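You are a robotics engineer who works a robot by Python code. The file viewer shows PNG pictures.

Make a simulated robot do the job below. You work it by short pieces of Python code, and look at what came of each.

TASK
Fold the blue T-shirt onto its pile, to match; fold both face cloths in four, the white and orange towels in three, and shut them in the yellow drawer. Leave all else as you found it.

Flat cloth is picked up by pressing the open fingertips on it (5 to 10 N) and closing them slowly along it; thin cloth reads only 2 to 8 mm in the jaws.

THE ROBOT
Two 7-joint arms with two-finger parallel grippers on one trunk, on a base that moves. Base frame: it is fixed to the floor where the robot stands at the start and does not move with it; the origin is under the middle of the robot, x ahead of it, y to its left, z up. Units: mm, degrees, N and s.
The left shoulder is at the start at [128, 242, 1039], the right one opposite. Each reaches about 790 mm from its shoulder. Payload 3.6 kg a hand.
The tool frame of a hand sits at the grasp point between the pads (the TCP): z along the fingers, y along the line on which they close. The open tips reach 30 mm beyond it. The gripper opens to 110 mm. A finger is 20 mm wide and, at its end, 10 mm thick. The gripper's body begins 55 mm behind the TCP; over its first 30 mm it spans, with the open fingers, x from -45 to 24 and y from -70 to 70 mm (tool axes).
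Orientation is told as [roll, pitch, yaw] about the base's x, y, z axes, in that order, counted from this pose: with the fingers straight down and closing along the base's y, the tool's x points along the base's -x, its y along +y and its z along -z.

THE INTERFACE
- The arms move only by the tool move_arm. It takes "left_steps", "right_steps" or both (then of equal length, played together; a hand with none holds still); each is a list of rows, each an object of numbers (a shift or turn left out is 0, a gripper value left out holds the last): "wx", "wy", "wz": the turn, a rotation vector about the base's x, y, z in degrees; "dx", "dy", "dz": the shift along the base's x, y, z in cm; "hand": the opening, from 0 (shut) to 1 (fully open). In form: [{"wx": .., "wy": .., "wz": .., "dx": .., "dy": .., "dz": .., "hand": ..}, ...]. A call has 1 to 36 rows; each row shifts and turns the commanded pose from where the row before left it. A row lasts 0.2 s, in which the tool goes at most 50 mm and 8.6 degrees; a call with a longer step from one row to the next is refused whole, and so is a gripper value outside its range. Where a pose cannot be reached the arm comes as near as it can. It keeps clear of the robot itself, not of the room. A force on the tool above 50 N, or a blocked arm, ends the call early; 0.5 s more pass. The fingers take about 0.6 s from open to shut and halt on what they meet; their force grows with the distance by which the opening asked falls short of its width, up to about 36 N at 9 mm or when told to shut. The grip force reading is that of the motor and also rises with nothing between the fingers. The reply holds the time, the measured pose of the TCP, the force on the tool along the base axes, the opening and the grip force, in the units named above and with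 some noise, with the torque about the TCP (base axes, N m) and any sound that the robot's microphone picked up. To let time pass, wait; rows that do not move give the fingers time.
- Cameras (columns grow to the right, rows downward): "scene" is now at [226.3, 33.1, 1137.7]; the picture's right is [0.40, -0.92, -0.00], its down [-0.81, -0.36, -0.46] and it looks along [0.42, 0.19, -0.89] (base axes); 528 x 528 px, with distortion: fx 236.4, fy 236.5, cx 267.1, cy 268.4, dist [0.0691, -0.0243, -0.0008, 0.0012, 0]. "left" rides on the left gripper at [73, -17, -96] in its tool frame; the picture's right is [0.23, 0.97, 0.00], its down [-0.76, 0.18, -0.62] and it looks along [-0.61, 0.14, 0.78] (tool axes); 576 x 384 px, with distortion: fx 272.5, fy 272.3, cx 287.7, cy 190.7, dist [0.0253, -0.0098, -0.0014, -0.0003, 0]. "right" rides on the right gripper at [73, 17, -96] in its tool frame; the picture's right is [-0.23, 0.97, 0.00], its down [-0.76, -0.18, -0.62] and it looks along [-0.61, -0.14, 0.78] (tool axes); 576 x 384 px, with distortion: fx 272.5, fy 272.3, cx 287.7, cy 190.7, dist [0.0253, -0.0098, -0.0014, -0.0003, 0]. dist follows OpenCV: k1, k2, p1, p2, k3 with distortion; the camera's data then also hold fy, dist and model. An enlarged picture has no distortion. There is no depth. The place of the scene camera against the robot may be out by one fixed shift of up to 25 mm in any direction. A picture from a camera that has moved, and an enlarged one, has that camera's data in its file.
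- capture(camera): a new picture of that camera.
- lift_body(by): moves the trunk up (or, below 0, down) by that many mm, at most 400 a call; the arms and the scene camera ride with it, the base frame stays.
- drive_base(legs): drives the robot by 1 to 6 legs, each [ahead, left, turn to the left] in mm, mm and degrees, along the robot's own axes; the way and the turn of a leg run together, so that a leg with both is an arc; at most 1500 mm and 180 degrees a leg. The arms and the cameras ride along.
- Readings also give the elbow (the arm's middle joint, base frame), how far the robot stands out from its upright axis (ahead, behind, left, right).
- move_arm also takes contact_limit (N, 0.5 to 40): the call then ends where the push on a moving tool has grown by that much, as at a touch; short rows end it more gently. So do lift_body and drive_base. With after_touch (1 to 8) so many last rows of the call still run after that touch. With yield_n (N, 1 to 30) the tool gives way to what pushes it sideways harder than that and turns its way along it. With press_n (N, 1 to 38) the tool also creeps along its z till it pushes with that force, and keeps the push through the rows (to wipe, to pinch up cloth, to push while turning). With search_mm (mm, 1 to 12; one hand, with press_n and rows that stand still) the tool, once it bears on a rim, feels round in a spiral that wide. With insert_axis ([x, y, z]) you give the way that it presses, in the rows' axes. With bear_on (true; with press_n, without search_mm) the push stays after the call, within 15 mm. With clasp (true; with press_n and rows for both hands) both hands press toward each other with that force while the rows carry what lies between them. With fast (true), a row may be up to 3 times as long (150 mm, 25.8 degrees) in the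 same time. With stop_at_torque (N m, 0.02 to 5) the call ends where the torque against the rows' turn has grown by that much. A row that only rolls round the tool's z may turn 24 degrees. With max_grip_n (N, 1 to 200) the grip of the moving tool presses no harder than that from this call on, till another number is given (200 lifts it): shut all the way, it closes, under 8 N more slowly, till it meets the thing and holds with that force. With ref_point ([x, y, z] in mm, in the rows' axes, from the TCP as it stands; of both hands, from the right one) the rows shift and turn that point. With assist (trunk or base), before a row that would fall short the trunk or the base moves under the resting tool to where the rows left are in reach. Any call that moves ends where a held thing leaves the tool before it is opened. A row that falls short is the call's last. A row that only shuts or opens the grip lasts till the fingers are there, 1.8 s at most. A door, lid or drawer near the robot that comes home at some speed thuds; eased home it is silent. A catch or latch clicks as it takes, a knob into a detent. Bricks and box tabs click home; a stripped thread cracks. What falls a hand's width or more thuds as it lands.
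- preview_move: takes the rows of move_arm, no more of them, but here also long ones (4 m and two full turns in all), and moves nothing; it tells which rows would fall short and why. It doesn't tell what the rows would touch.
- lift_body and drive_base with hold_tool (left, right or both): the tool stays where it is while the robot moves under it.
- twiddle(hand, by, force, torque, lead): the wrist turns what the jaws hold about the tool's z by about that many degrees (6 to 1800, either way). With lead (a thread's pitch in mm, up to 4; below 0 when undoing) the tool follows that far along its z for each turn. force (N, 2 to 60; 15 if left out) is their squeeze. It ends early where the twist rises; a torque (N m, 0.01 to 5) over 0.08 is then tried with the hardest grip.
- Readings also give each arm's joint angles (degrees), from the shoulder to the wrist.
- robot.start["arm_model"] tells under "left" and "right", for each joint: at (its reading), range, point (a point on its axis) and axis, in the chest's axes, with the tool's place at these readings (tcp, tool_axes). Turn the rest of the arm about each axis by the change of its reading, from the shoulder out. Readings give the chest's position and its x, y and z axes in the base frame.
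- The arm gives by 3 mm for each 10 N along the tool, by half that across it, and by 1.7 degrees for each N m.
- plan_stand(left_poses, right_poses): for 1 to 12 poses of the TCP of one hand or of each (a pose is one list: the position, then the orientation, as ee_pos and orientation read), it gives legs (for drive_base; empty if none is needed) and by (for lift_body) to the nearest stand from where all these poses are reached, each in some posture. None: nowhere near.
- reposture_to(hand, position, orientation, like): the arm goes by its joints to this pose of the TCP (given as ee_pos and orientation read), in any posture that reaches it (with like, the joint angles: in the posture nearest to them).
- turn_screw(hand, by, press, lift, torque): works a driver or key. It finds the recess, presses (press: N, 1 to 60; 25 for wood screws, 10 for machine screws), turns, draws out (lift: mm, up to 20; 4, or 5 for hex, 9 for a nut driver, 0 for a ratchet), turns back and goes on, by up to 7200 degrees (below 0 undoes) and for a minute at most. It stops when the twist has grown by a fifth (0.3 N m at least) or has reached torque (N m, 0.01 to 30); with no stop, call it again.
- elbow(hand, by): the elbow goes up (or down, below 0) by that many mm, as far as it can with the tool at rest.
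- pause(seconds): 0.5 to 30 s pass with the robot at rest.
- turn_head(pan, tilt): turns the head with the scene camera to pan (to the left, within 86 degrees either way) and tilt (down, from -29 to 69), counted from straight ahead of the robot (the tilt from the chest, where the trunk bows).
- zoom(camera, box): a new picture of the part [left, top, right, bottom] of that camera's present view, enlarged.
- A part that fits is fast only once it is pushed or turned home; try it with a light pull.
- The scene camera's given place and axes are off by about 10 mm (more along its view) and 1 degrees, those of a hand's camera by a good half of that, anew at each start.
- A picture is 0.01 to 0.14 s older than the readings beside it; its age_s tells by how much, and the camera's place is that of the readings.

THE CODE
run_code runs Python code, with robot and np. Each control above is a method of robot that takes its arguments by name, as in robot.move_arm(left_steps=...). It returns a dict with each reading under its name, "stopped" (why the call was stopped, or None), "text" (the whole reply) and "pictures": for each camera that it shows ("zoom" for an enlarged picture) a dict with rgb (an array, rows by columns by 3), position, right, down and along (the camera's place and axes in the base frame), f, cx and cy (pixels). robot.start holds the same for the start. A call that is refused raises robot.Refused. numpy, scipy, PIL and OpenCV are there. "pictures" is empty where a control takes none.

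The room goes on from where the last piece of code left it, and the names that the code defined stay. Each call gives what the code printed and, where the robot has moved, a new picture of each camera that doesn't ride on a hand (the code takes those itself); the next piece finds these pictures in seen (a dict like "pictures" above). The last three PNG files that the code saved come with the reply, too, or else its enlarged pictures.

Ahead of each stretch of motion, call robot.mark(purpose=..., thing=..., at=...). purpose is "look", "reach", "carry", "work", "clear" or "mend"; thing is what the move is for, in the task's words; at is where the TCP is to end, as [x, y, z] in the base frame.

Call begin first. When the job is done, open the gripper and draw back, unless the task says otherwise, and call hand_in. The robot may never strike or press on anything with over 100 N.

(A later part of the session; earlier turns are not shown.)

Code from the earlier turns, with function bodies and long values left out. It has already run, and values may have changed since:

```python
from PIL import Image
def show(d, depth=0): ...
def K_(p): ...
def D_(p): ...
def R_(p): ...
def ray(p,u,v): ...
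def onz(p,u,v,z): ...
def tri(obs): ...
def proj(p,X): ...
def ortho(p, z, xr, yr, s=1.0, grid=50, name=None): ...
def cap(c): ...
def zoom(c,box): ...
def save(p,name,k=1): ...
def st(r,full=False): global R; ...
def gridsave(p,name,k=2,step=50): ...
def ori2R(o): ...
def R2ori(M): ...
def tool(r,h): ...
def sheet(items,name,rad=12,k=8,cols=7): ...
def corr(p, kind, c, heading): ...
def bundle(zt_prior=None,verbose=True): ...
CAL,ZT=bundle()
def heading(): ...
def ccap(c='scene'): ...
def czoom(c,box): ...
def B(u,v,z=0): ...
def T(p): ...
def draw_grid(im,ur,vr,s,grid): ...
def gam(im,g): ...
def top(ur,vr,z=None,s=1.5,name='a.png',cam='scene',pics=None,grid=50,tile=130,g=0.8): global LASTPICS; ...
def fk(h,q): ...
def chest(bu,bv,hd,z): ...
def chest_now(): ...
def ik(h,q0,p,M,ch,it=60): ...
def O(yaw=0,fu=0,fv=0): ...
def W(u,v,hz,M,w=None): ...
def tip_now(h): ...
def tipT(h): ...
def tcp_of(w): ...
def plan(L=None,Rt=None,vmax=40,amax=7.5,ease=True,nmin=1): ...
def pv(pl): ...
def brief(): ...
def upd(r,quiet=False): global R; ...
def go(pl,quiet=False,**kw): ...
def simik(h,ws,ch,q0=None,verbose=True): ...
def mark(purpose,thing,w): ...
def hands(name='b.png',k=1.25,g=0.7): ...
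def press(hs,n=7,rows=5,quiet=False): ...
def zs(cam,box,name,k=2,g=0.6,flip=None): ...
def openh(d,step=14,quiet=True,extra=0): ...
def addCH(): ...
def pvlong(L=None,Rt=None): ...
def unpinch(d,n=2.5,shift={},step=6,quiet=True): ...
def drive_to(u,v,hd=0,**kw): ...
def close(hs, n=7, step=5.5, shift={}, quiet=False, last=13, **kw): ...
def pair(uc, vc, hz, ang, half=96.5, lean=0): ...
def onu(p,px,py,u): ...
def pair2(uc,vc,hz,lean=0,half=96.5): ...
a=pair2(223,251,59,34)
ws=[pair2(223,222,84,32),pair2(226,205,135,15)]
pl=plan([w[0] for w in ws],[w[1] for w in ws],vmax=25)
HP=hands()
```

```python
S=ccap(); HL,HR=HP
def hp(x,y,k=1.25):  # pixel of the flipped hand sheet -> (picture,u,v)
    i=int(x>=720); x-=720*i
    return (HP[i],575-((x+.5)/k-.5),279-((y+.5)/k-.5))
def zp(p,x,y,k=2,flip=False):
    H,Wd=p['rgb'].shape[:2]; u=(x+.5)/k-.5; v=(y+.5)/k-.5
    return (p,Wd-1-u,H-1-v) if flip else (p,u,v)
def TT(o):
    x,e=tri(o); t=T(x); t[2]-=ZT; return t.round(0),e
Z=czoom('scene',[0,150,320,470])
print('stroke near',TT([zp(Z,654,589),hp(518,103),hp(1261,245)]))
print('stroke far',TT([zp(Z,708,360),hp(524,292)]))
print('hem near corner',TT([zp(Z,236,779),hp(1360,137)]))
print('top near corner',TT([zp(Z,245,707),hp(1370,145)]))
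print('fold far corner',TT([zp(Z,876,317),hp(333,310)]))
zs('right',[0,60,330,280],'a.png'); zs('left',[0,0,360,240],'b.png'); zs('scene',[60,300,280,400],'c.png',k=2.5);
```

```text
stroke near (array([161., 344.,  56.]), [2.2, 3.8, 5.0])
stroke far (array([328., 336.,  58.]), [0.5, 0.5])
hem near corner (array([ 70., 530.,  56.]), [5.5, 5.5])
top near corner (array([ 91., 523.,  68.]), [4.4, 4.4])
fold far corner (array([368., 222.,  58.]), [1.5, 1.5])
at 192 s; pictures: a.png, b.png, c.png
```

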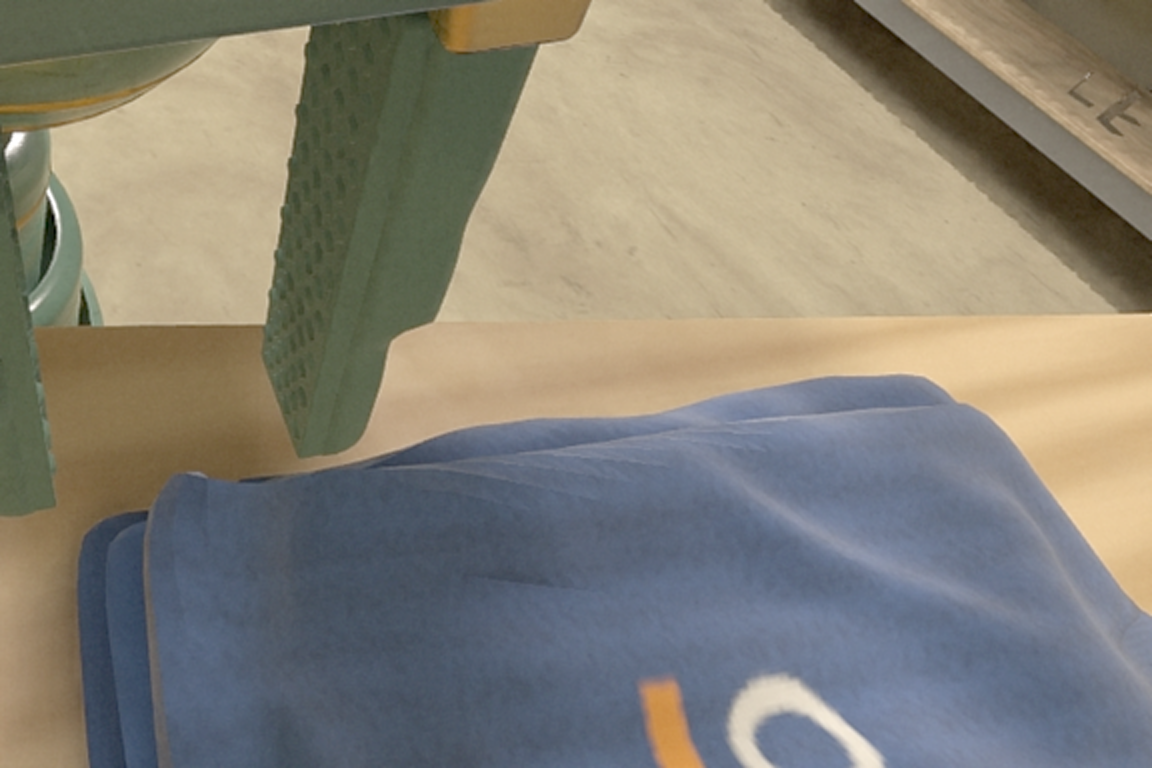

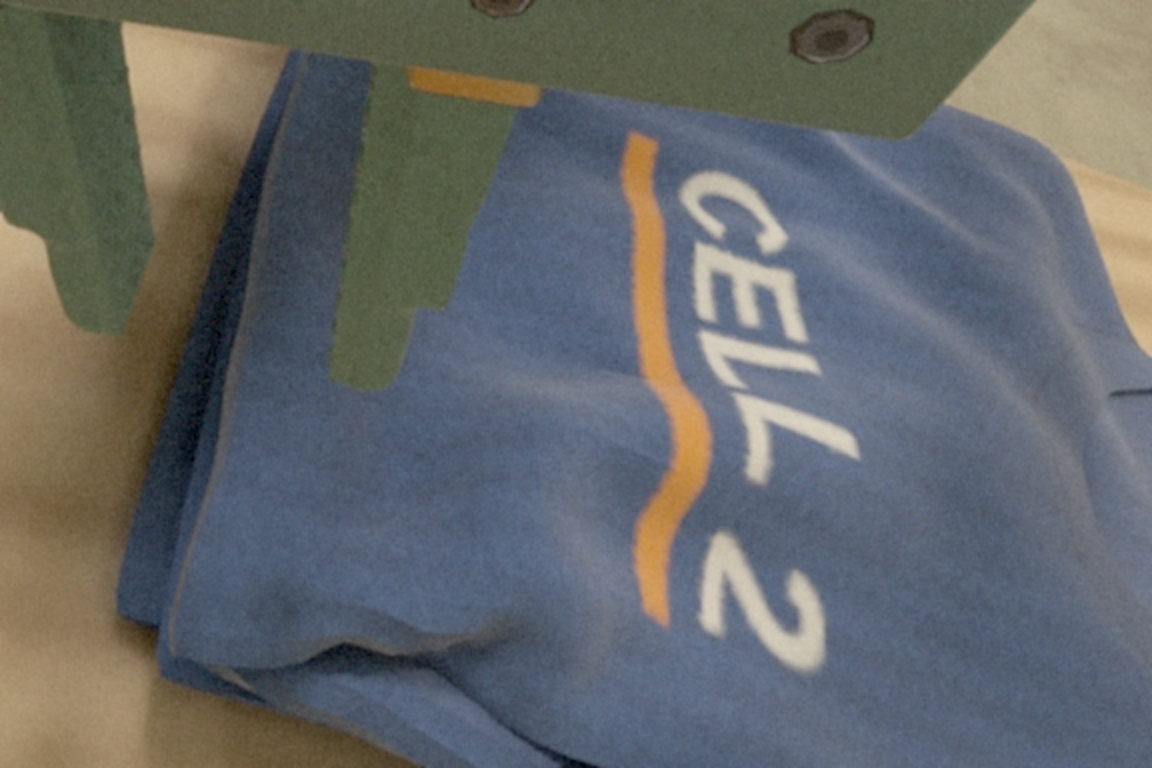

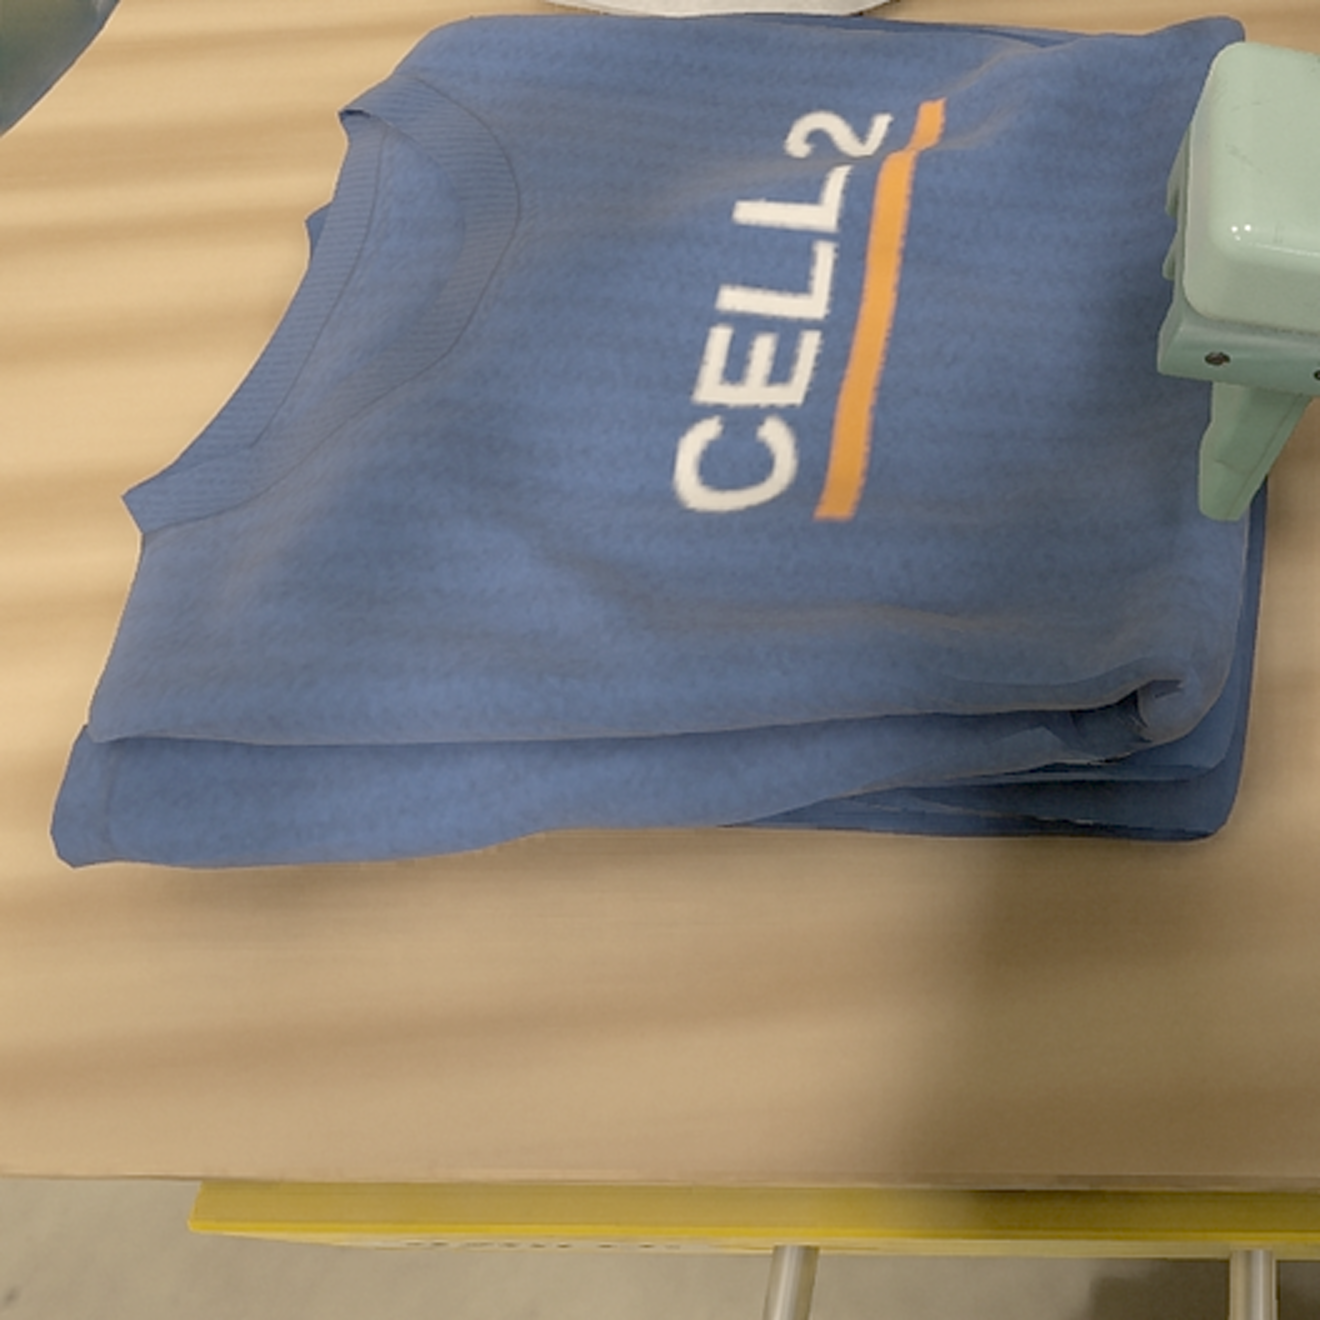

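```python
wl=W(402,462,44,O(-180),96); wr=W(44,470,36,O(-180),96)
mark("work","blue T-shirt: square it on its pile",wr)
drive_to(-240,385)
pl=plan([W(395,455,110,O(-180),96),wl],[W(55,460,105,O(-180),96),wr]); pv(pl); go(pl)
HP=hands()
top((0,450),(150,700),z=ZT+50,s=2,name='c.png',pics=[HP[0]]);
top((0,450),(150,700),z=ZT+50,s=2,name='a.png',pics=[HP[1]]);
```

```text
t=193.7 stop=None base=[-245.  392.] hd=0.5 chestz=1172.5
 l: tip=[314.6 405.6 139.7] o=[ -14.5    0.2 -179.4] F=[0.0, 0.0, 0.6] w=33.6 g=0.0 q=[97, -5, -90, 56, 126, -127, -75]
 r: tip=[120.8 402.5 134.4] o=[ -15.    -0.2 -179.2] F=[-0.2, 0.0, -0.4] w=34.3 g=0.1 q=[112, 21, -106, 122, -107, 69, 80]
rows 6 every row is in reach
t=195.3 stop=None base=[-245.  392.] hd=0.5 chestz=1172.3
 l: tip=[401.2 461.3  43.8] o=[   0.     0.2 -179.7] F=[0.0, -0.4, 0.5] w=95.9 g=0.1 q=[87, -8, -78, 20, 103, -100, -122]
 r: tip=[ 44.  469.2  36.4] o=[-2.000e-01 -1.000e-01  1.799e+02] F=[-0.2, -0.2, -0.2] w=95.5 g=0.1 q=[104, -9, -115, 109, -115, 76, 98]
  >> left joints allow a turn about the tool's z of: [50.0, -300.0]
  >> right joints allow a turn about the tool's z of: [110.0, -270.0]
at 195 s; pictures: scene, b.png, c.png, a.png
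```

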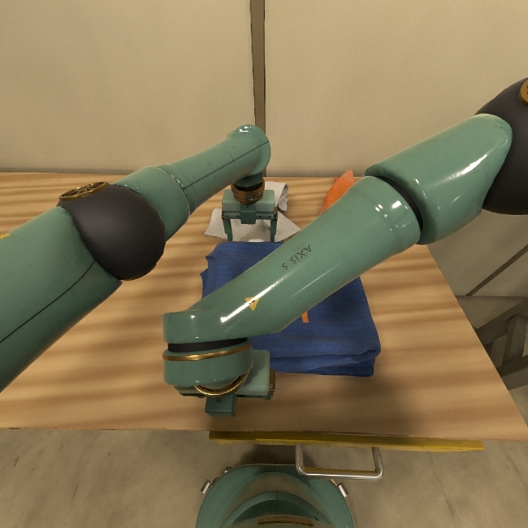

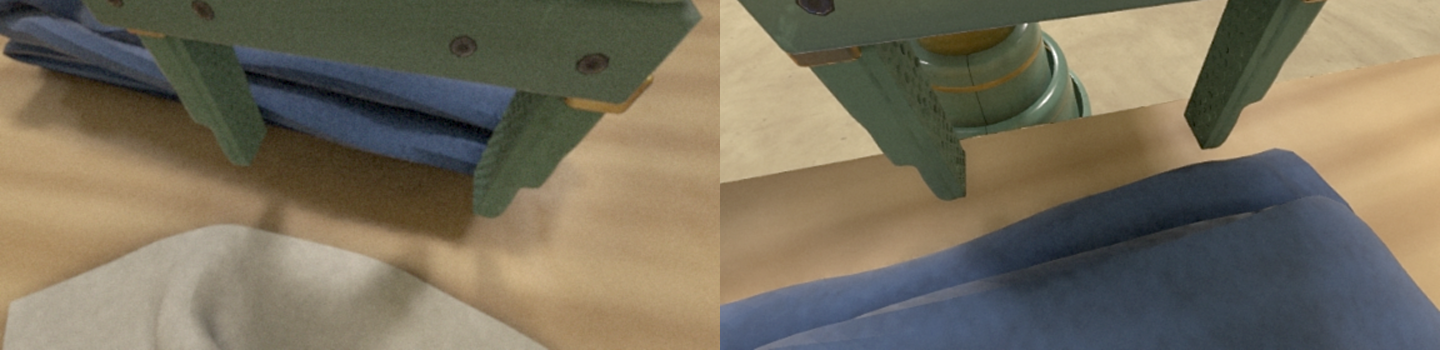

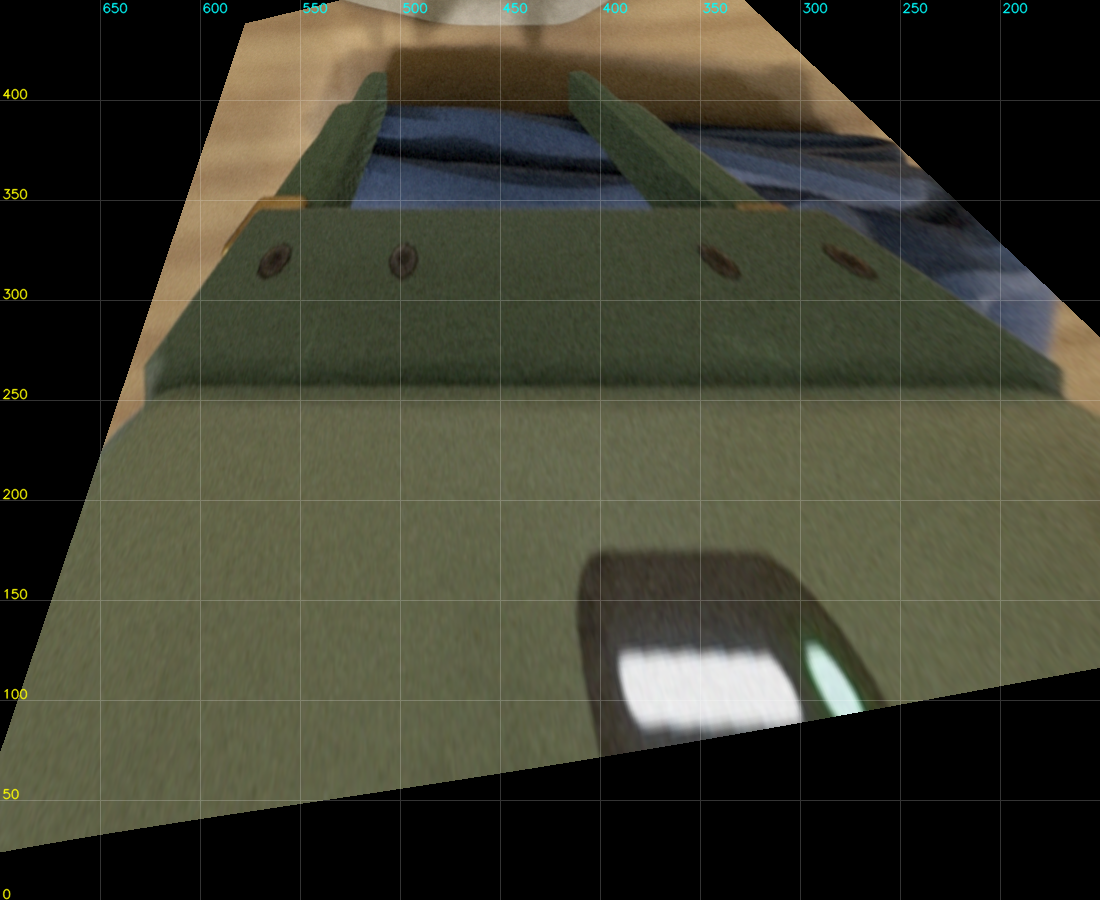

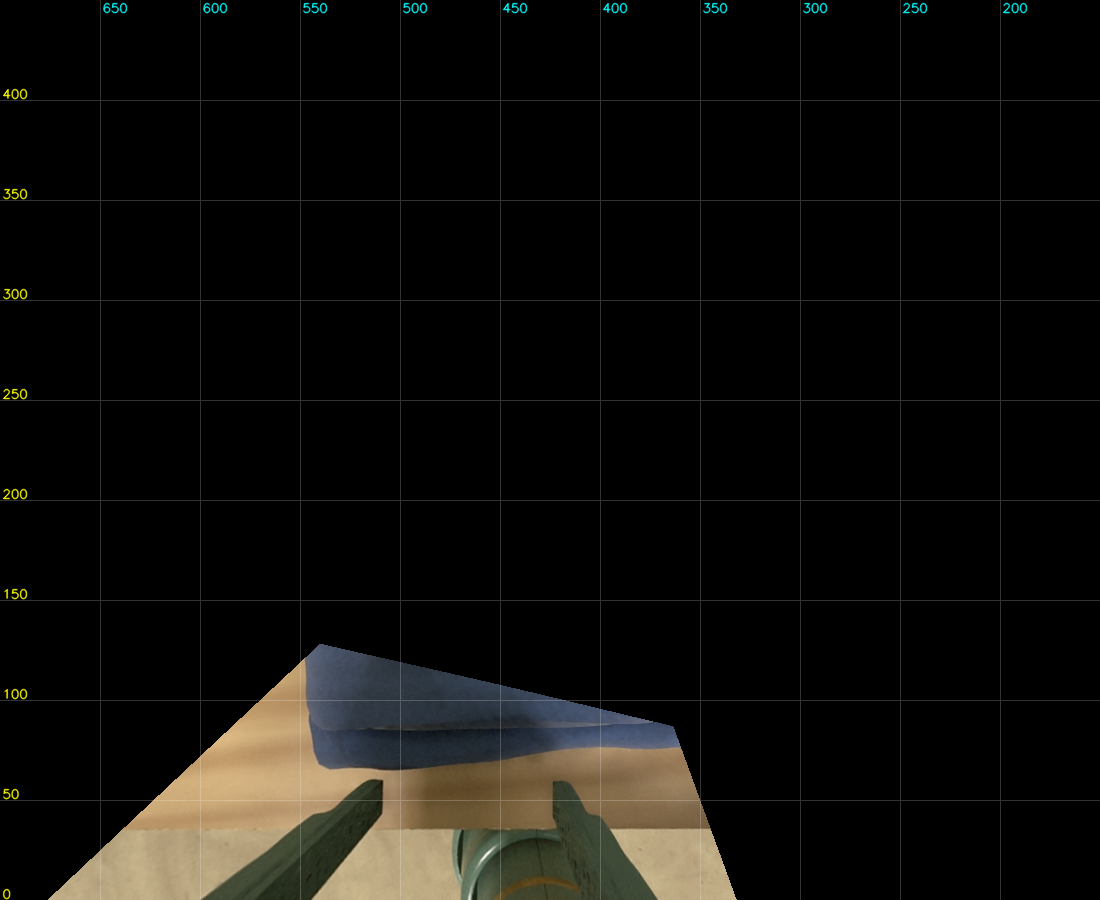

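```python
go(plan([W(402,462,28,O(-180))],[W(50,470,34,O(-180))],vmax=15),quiet=True)
go(plan([W(371,462,28,O(-180))],[W(82,470,35,O(-180))],vmax=7))
HP=hands('a.png')
go(plan([W(398,462,32,O(-180)),W(398,462,70,O(-180))],[W(58,470,38,O(-180)),W(55,470,75,O(-180))],vmax=20))
HP=hands()
Image.fromarray(np.vstack([draw_grid(gam(top((300,440),(200,620),z=ZT+42,s=2.5,name=None,pics=[HP[0]]),0.7),(300,440),(200,620),2.5,20),draw_grid(gam(top((30,150),(200,620),z=ZT+50,s=2.5,name=None,pics=[HP[1]]),0.7),(30,150),(200,620),2.5,20)])).save('c.png')
```

```text
t=197.4 stop=None base=[-245.  391.] hd=0.5 chestz=1172.4
 l: tip=[379.8 462.8  32. ] o=[  -0.3    1.6 -180. ] F=[34.1, 1.4, 4.6] w=96.2 g=0.5 q=[83, 3, -80, 44, 102, -101, -108]
 r: tip=[ 70.6 470.5  36.7] o=[ 1.000e-01 -1.500e+00 -1.785e+02] F=[-28.4, -3.5, 6.8] w=95.5 g=0.1 q=[104, -7, -115, 104, -111, 75, 88]
  >> left joints allow a turn about the tool's z of: [60.0, -290.0]
  >> right joints allow a turn about the tool's z of: [110.0, -260.0]
t=198.8 stop=None base=[-245.  392.] hd=0.5 chestz=1172.2
 l: tip=[389.3 460.6  65.6] o=[ 1.000e-01 -1.900e+00 -1.797e+02] F=[-0.1, -0.2, 0.2] w=95.9 g=0.1 q=[87, -3, -75, 31, 106, -108, -113]
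 r: tip=[ 67.2 469.9  73.1] o=[ -0.3   1.8 179. ] F=[-0.1, -0.1, -0.2] w=95.5 g=0.0 q=[109, -7, -111, 109, -112, 78, 94]
  >> left joints allow a turn about the tool's z of: [60.0, -290.0]
  >> right joints allow a turn about the tool's z of: [110.0, -270.0]
at 199 s; pictures: scene, a.png, b.png, c.png
```

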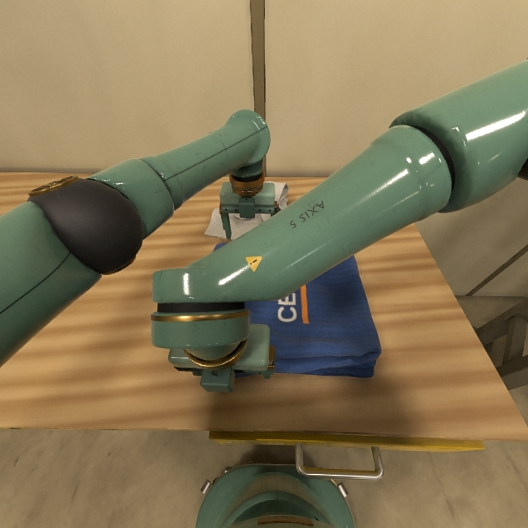

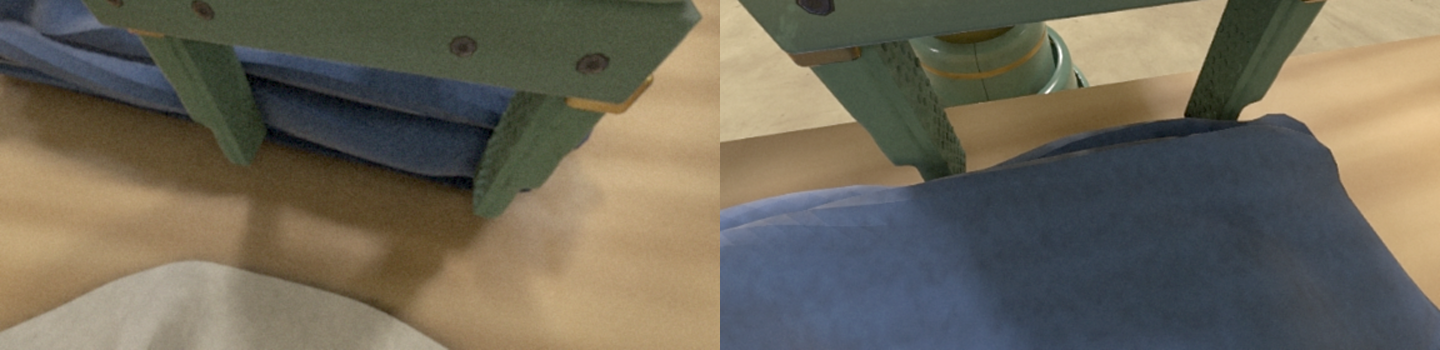

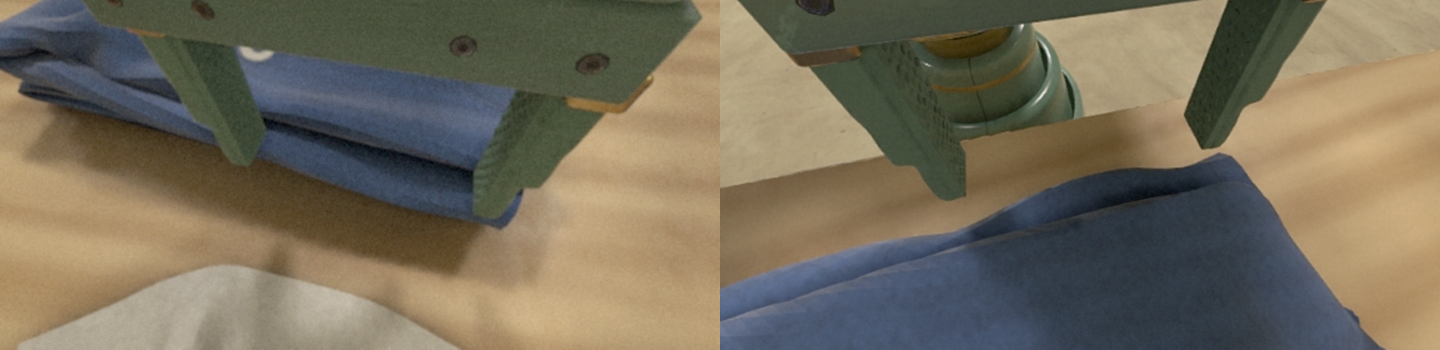

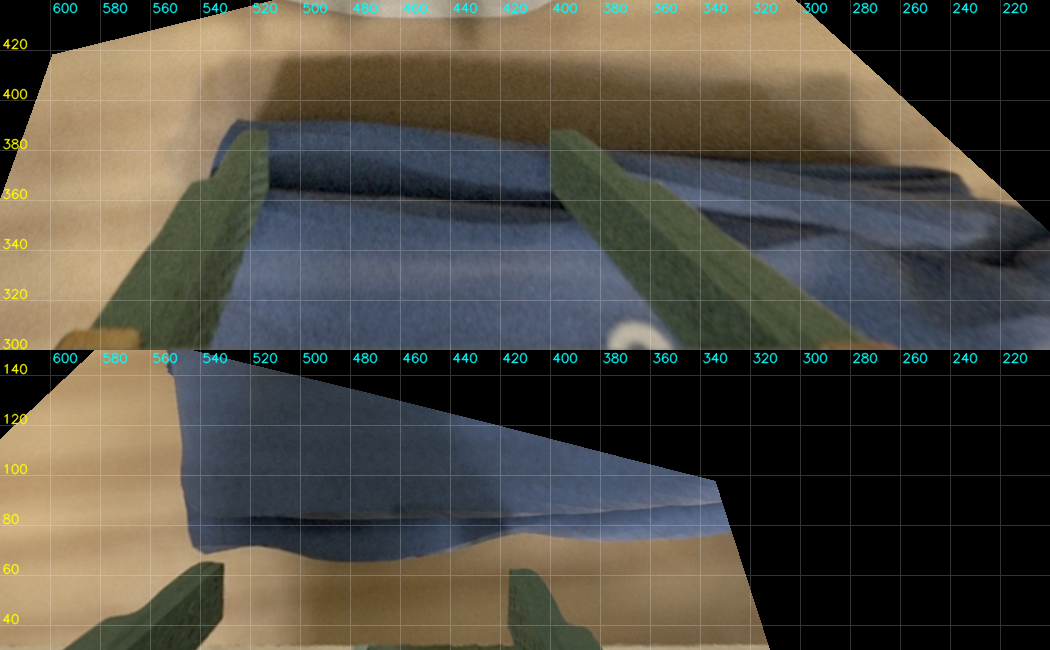

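```python
mark("mend","blue T-shirt: tuck in the lower half's sides",W(95,478,43,O(-180)))
pl=plan([W(404,478,62,O(-180),70),W(404,478,34,O(-180))],[W(50,480,68,O(-180),70),W(48,480,43,O(-180))],vmax=20); pv(pl); go(pl)
pl=plan([W(379,478,50,O(-180)),W(354,478,50,O(-180))],[W(71,480,43,O(-180)),W(94,480,43,O(-180))],vmax=8,ease=False); go(pl,contact_limit=5)
HP=hands('a.png')
zs('scene',[160,180,400,420],'c.png',k=2);
```

```text
rows 4 every row is in reach
t=200.4 stop=None base=[-245.  392.] hd=0.5 chestz=1173.3
 l: tip=[403.2 478.2  33.9] o=[1.000e-01 1.000e-01 1.797e+02] F=[-0.1, -0.3, 0.3] w=70.0 g=0.0 q=[85, -6, -76, 20, 101, -99, -125]
 r: tip=[ 47.1 479.8  43.1] o=[ 1.0e-01 -1.0e-01  1.8e+02] F=[-0.1, -0.4, -0.2] w=69.6 g=0.0 q=[105, -10, -114, 107, -113, 76, 96]
  >> left joints allow a turn about the tool's z of: [50.0, -300.0]
  >> right joints allow a turn about the tool's z of: [110.0, -270.0]
t=203.1 stop=None base=[-245.  392.] hd=0.5 chestz=1172.3
 l: tip=[354.8 478.3  50.4] o=[-1.000e-01  2.000e-01 -1.799e+02] F=[1.5, -0.1, 1.7] w=70.0 g=0.0 q=[84, 11, -81, 59, 108, -106, -100]
 r: tip=[ 94.5 480.4  42.9] o=[  0.   -0.2 180. ] F=[-1.2, -0.3, 1.2] w=69.6 g=0.1 q=[105, -8, -114, 100, -109, 76, 86]
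  >> left joints allow a turn about the tool's z of: [70.0, -290.0]
  >> right joints allow a turn about the tool's z of: [120.0, -260.0]
at 203 s; pictures: scene, a.png, c.png
```

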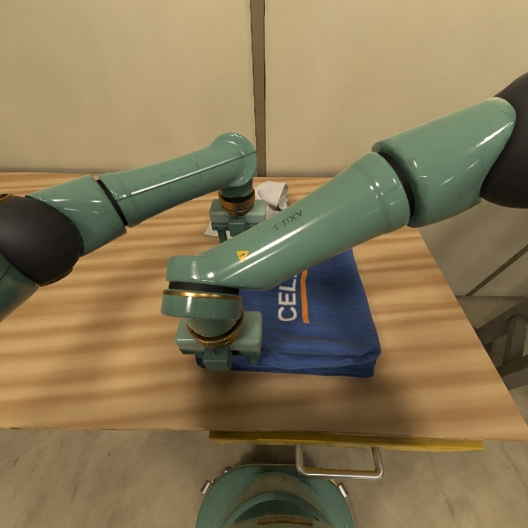

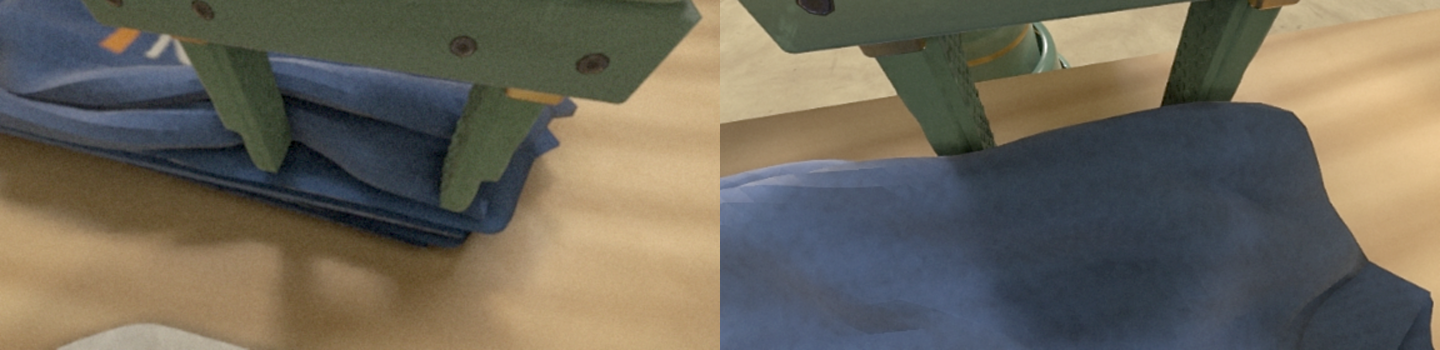

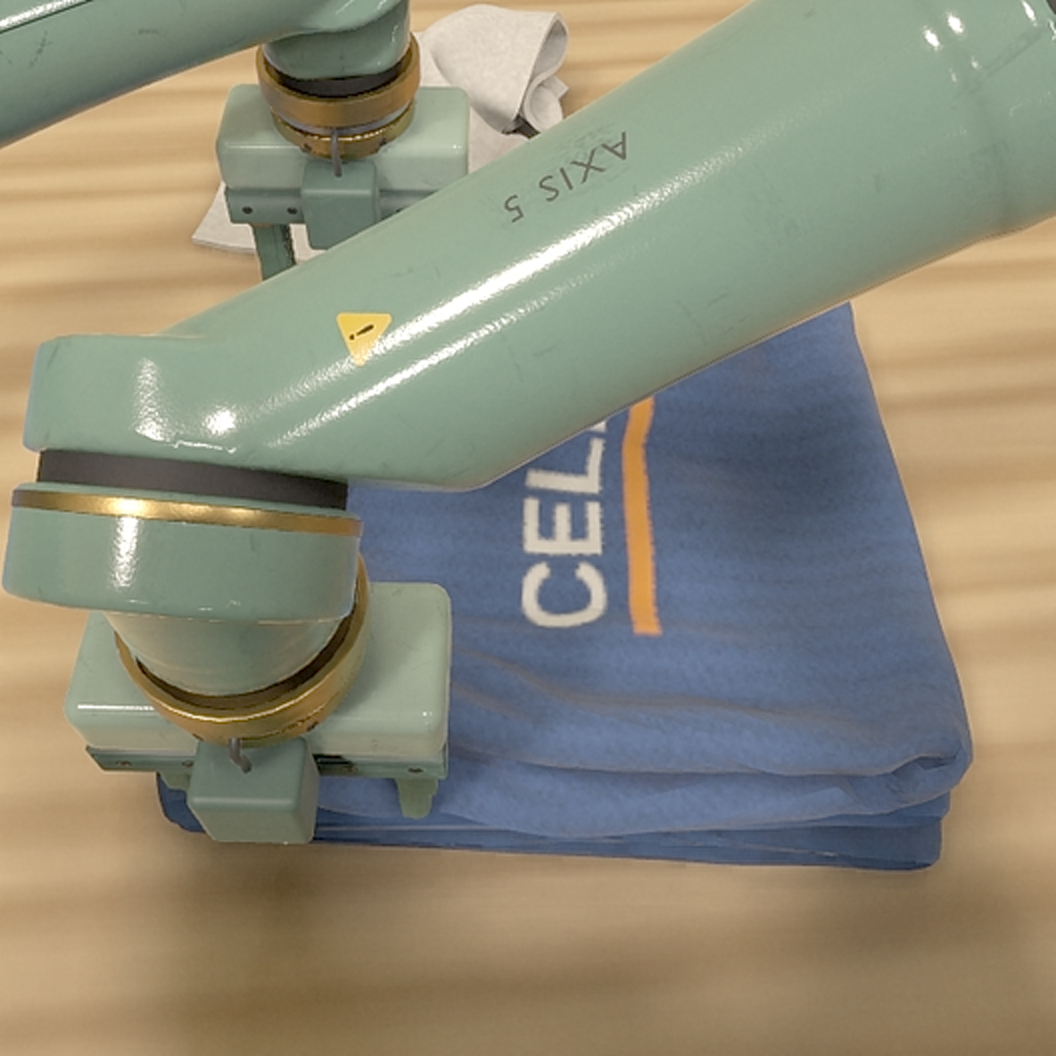

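```python
go(plan([W(356,478,58,O(-180)),W(378,478,72,O(-180)),W(392,490,115,O(-180))],[W(92,480,51,O(-180)),W(68,480,66,O(-180)),W(55,470,110,O(-180))],vmax=15))
HP=hands()
Image.fromarray(np.vstack([draw_grid(gam(top((300,440),(200,620),z=ZT+50,s=2.5,name=None,pics=[HP[0]]),0.7),(300,440),(200,620),2.5,20),draw_grid(gam(top((30,150),(200,620),z=ZT+50,s=2.5,name=None,pics=[HP[1]]),0.7),(30,150),(200,620),2.5,20)])).save('c.png')
top((0,450),(150,700),z=ZT+55,s=2,name='a.png');
```

```text
t=205.0 stop=None base=[-245.  392.] hd=0.5 chestz=1172.3
 l: tip=[391.8 489.  114.5] o=[ 1.0e-01 -1.0e-01 -1.8e+02] F=[0.0, -0.1, 0.1] w=70.0 g=0.0 q=[91, 6, -77, 45, 113, -113, -106]
 r: tip=[ 54.8 469.9 110.4] o=[1.0e-01 3.0e-01 1.8e+02] F=[-0.1, -0.5, -0.1] w=69.6 g=0.1 q=[113, -6, -107, 112, -107, 81, 92]
  >> left joints allow a turn about the tool's z of: [70.0, -290.0]
  >> right joints allow a turn about the tool's z of: [110.0, -190.0]
at 205 s; pictures: scene, b.png, c.png, a.png
```

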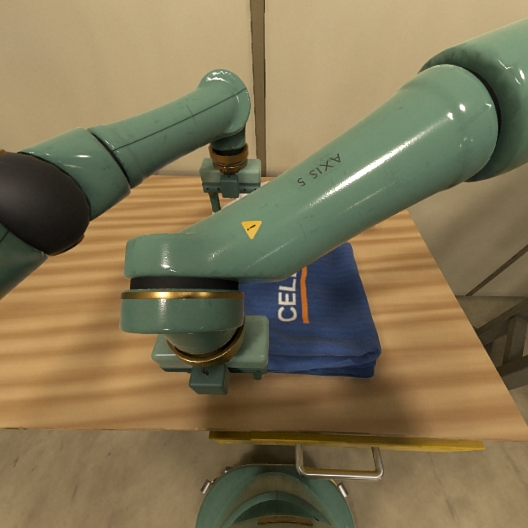

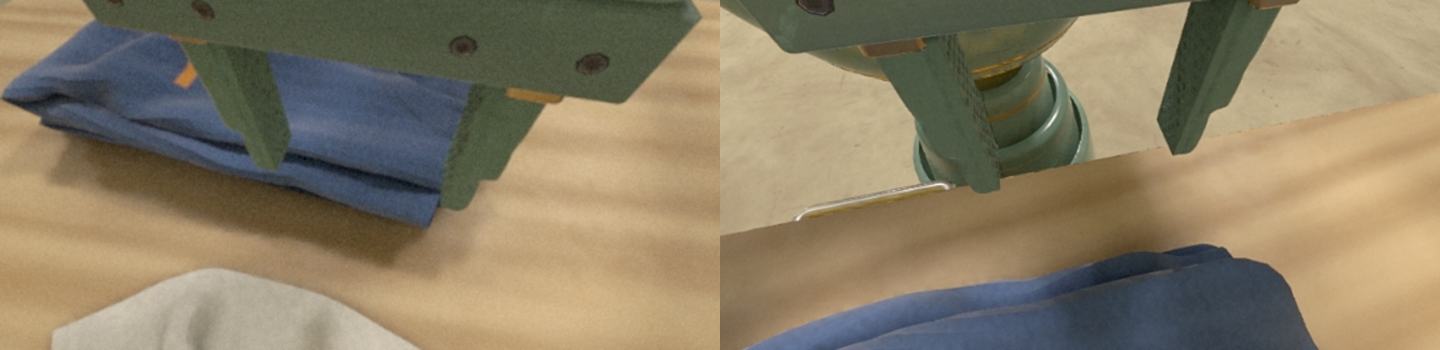

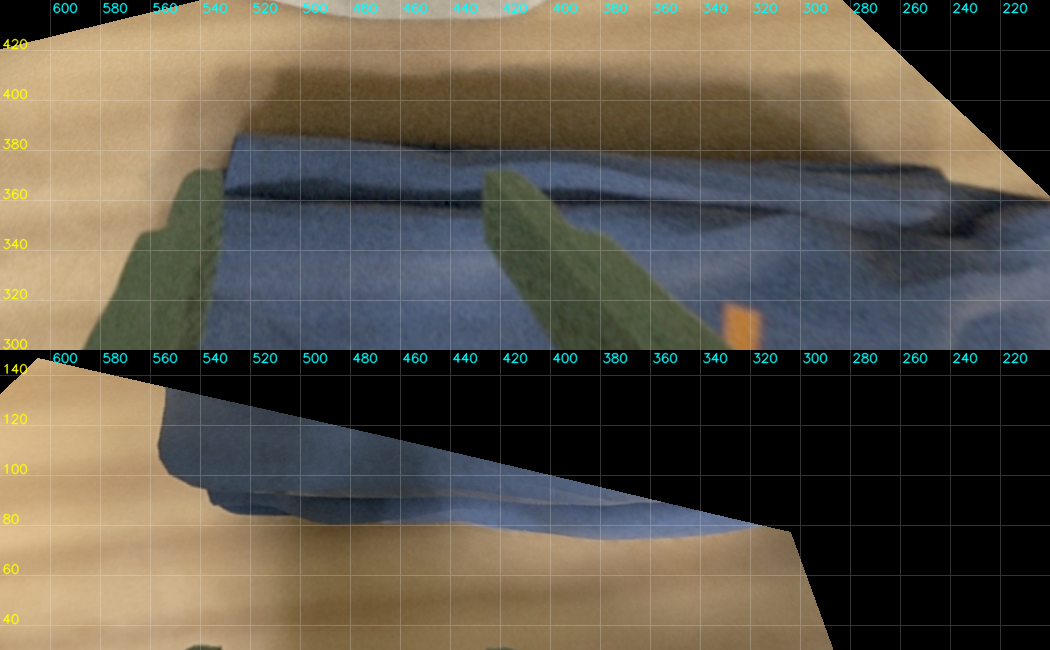

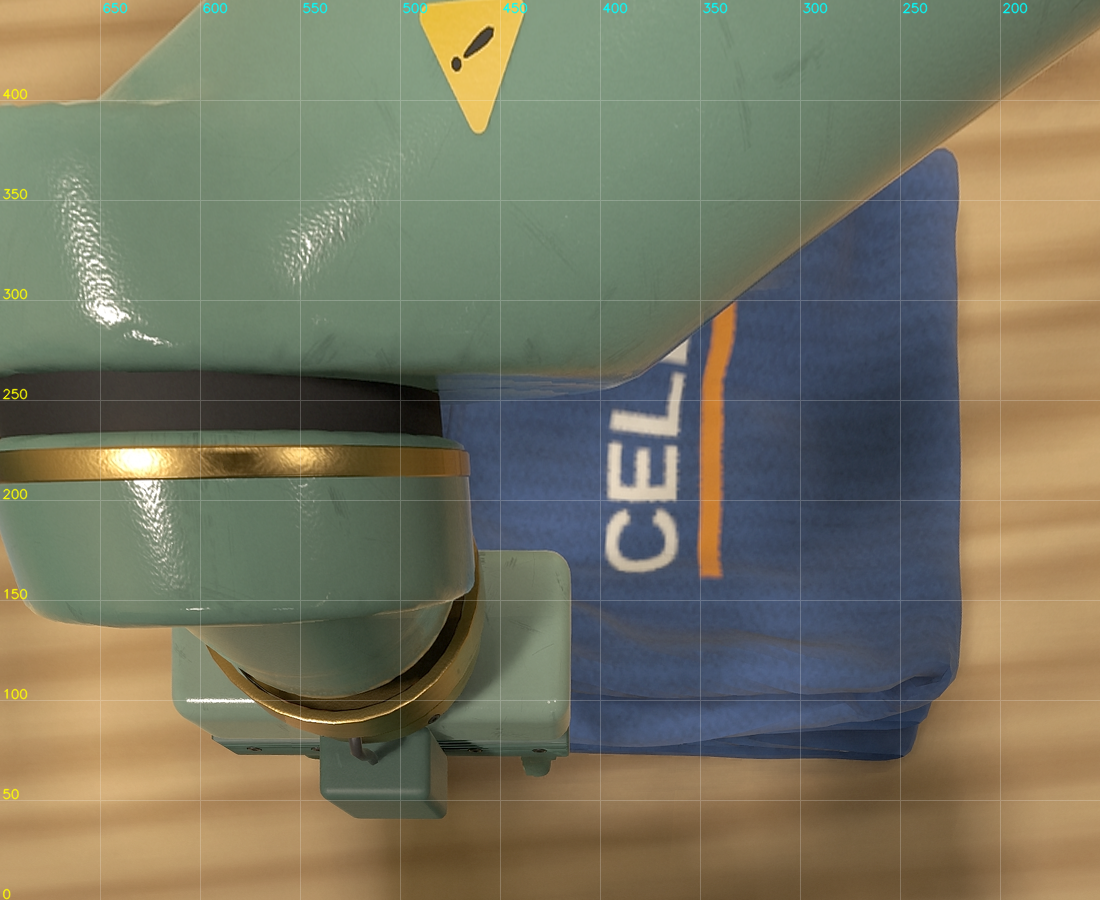

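```python
pl=plan([W(403,497,70,O(-180),36),W(402,497,35,O(-180))],[W(52,385,80,O(-180),70),W(54,375,43,O(-180))],vmax=25); pv(pl); go(pl,quiet=True)
pl=plan([W(379,497,51,O(-180)),W(350,497,51,O(-180))],[W(70,375,43.5,O(-180)),W(91,375,43.5,O(-180))],vmax=8,ease=False); go(pl,contact_limit=5)
HP=hands('a.png')
go(plan([W(352,497,59,O(-180)),W(376,497,73,O(-180)),W(392,500,115,O(-180))],[W(89,375,52,O(-180)),W(66,375,66,O(-180)),W(55,370,110,O(-180))],vmax=15))
HP=hands()
Image.fromarray(np.vstack([draw_grid(gam(top((300,440),(200,620),z=ZT+50,s=2.5,name=None,pics=[HP[0]]),0.7),(300,440),(200,620),2.5,20),draw_grid(gam(top((30,150),(200,620),z=ZT+50,s=2.5,name=None,pics=[HP[1]]),0.7),(30,150),(200,620),2.5,20)])).save('c.png')
```

```text
rows 7 every row is in reach
t=209.7 stop=None base=[-245.  392.] hd=0.5 chestz=1173.1
 l: tip=[350.5 497.4  52.4] o=[ -0.3   0.3 179.9] F=[0.5, 0.2, 1.8] w=36.0 g=0.1 q=[84, 15, -81, 63, 108, -106, -99]
 r: tip=[ 90.6 375.7  44.2] o=[0.0e+00 1.0e-01 1.8e+02] F=[-0.7, -0.3, 0.3] w=69.6 g=0.0 q=[108, 9, -119, 119, -116, 72, 90]
  >> left joints allow a turn about the tool's z of: [70.0, -300.0]
  >> right joints allow a turn about the tool's z of: [120.0, -270.0]
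t=211.7 stop=None base=[-245.  392.] hd=0.5 chestz=1173.1
 l: tip=[392.3 500.5 115.1] o=[  0.3   0.  179.9] F=[0.0, 0.0, 0.4] w=36.0 g=0.0 q=[91, 8, -77, 46, 113, -113, -106]
 r: tip=[ 54.7 369.9 109.3] o=[   0.    -0.3 -180. ] F=[-0.2, -0.4, -0.2] w=69.6 g=0.0 q=[115, 11, -112, 129, -110, 78, 93]
  >> left joints allow a turn about the tool's z of: [70.0, -300.0]
  >> right joints allow a turn about the tool's z of: [120.0, -160.0]
at 212 s; pictures: scene, a.png, b.png, c.png
```

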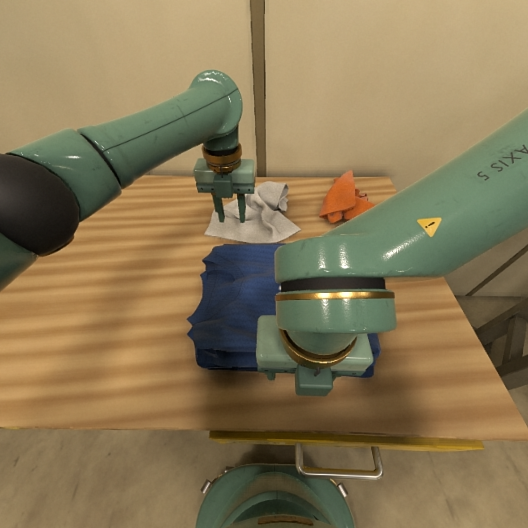

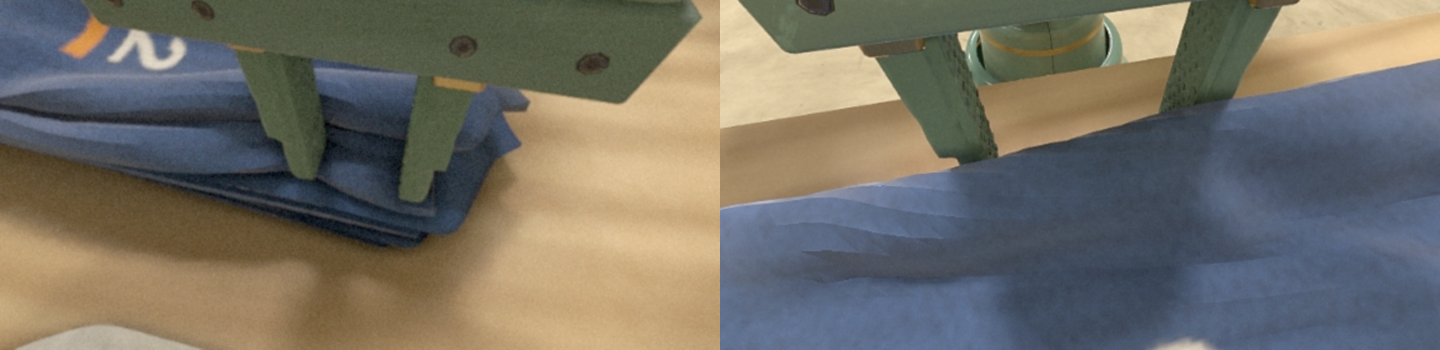

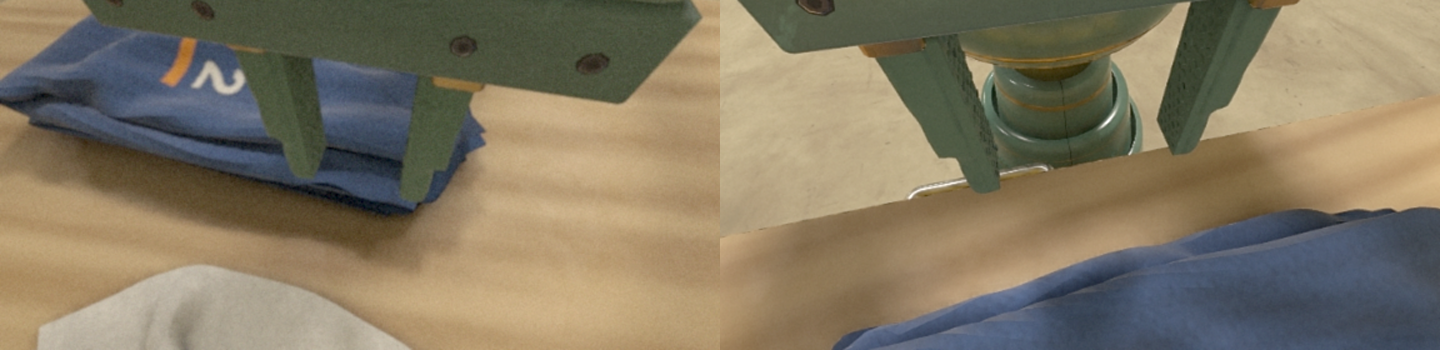

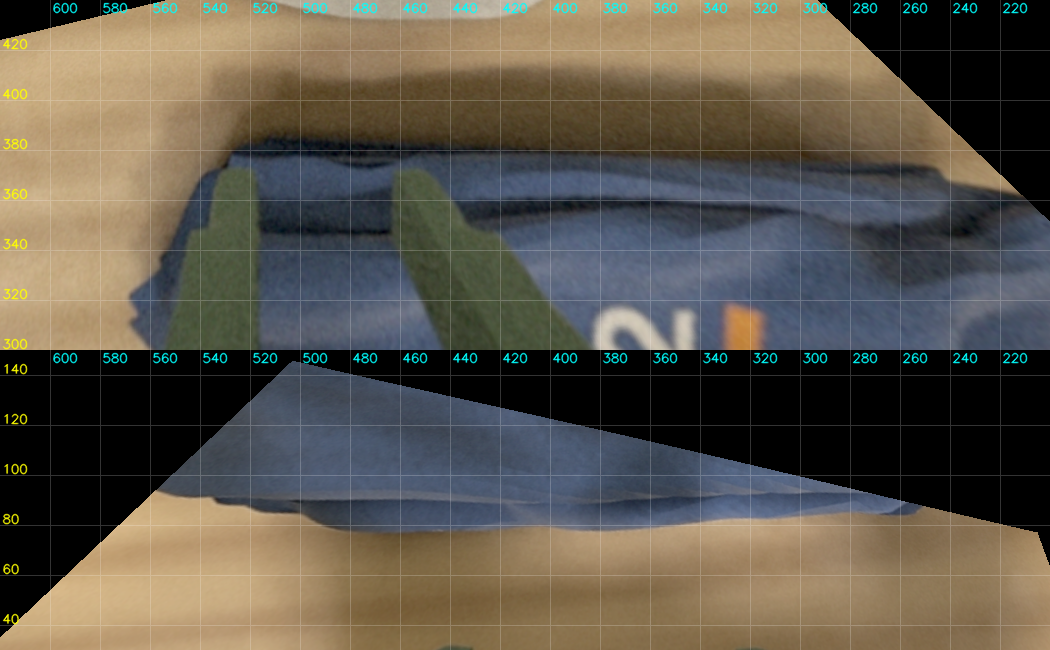

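```python
mark("reach","yellow face cloth",W(200,1760,130,O(-90)))
pl=plan([W(300,580,150,O(-135)),W(190,640,150,O(-90),44)],[W(110,250,140,O(-135)),W(190,150,150,O(-90),44)]); pv(pl); go(pl)
top((0,450),(150,700),z=ZT+58,s=2,name='a.png'); zs('scene',[170,220,400,400],'b.png',k=2.2)
drive_to(-262,1640)
top((0,750),(1400,1950),s=1.6,name='c.png',z=ZT+3);
```

```text
rows 14 every row is in reach
t=215.2 stop=None base=[-245.  392.] hd=0.5 chestz=1172.4
 l: tip=[189.1 639.4 149.1] o=[ -0.1  -0.1 -90. ] F=[0.3, -0.3, 0.6] w=44.1 g=0.0 q=[105, 56, -96, 119, 125, -105, 5]
 r: tip=[190.1 149.8 150.5] o=[ -0.4  -0.1 -89.8] F=[-0.3, 0.0, -0.1] w=43.8 g=0.1 q=[130, 51, -127, 120, -103, 84, -53]
  >> left joints allow a turn about the tool's z of: [210.0, -190.0]
  >> right joints allow a turn about the tool's z of: [230.0, -120.0]
t=222.2 stop=None base=[-253. 1659.] hd=-0.1 chestz=1172.6
 l: tip=[ 183.9 1899.4  149.4] o=[ -0.1  -0.1 -90.8] F=[0.3, 0.2, 0.2] w=44.1 g=0.0 q=[105, 56, -96, 119, 125, -105, 5]
 r: tip=[ 178.6 1410.   150.8] o=[ -0.3  -0.1 -90.6] F=[-0.1, -0.2, -0.2] w=43.8 g=0.0 q=[130, 51, -127, 120, -103, 84, -53]
at 222 s; pictures: scene, a.png, b.png, c.png
```

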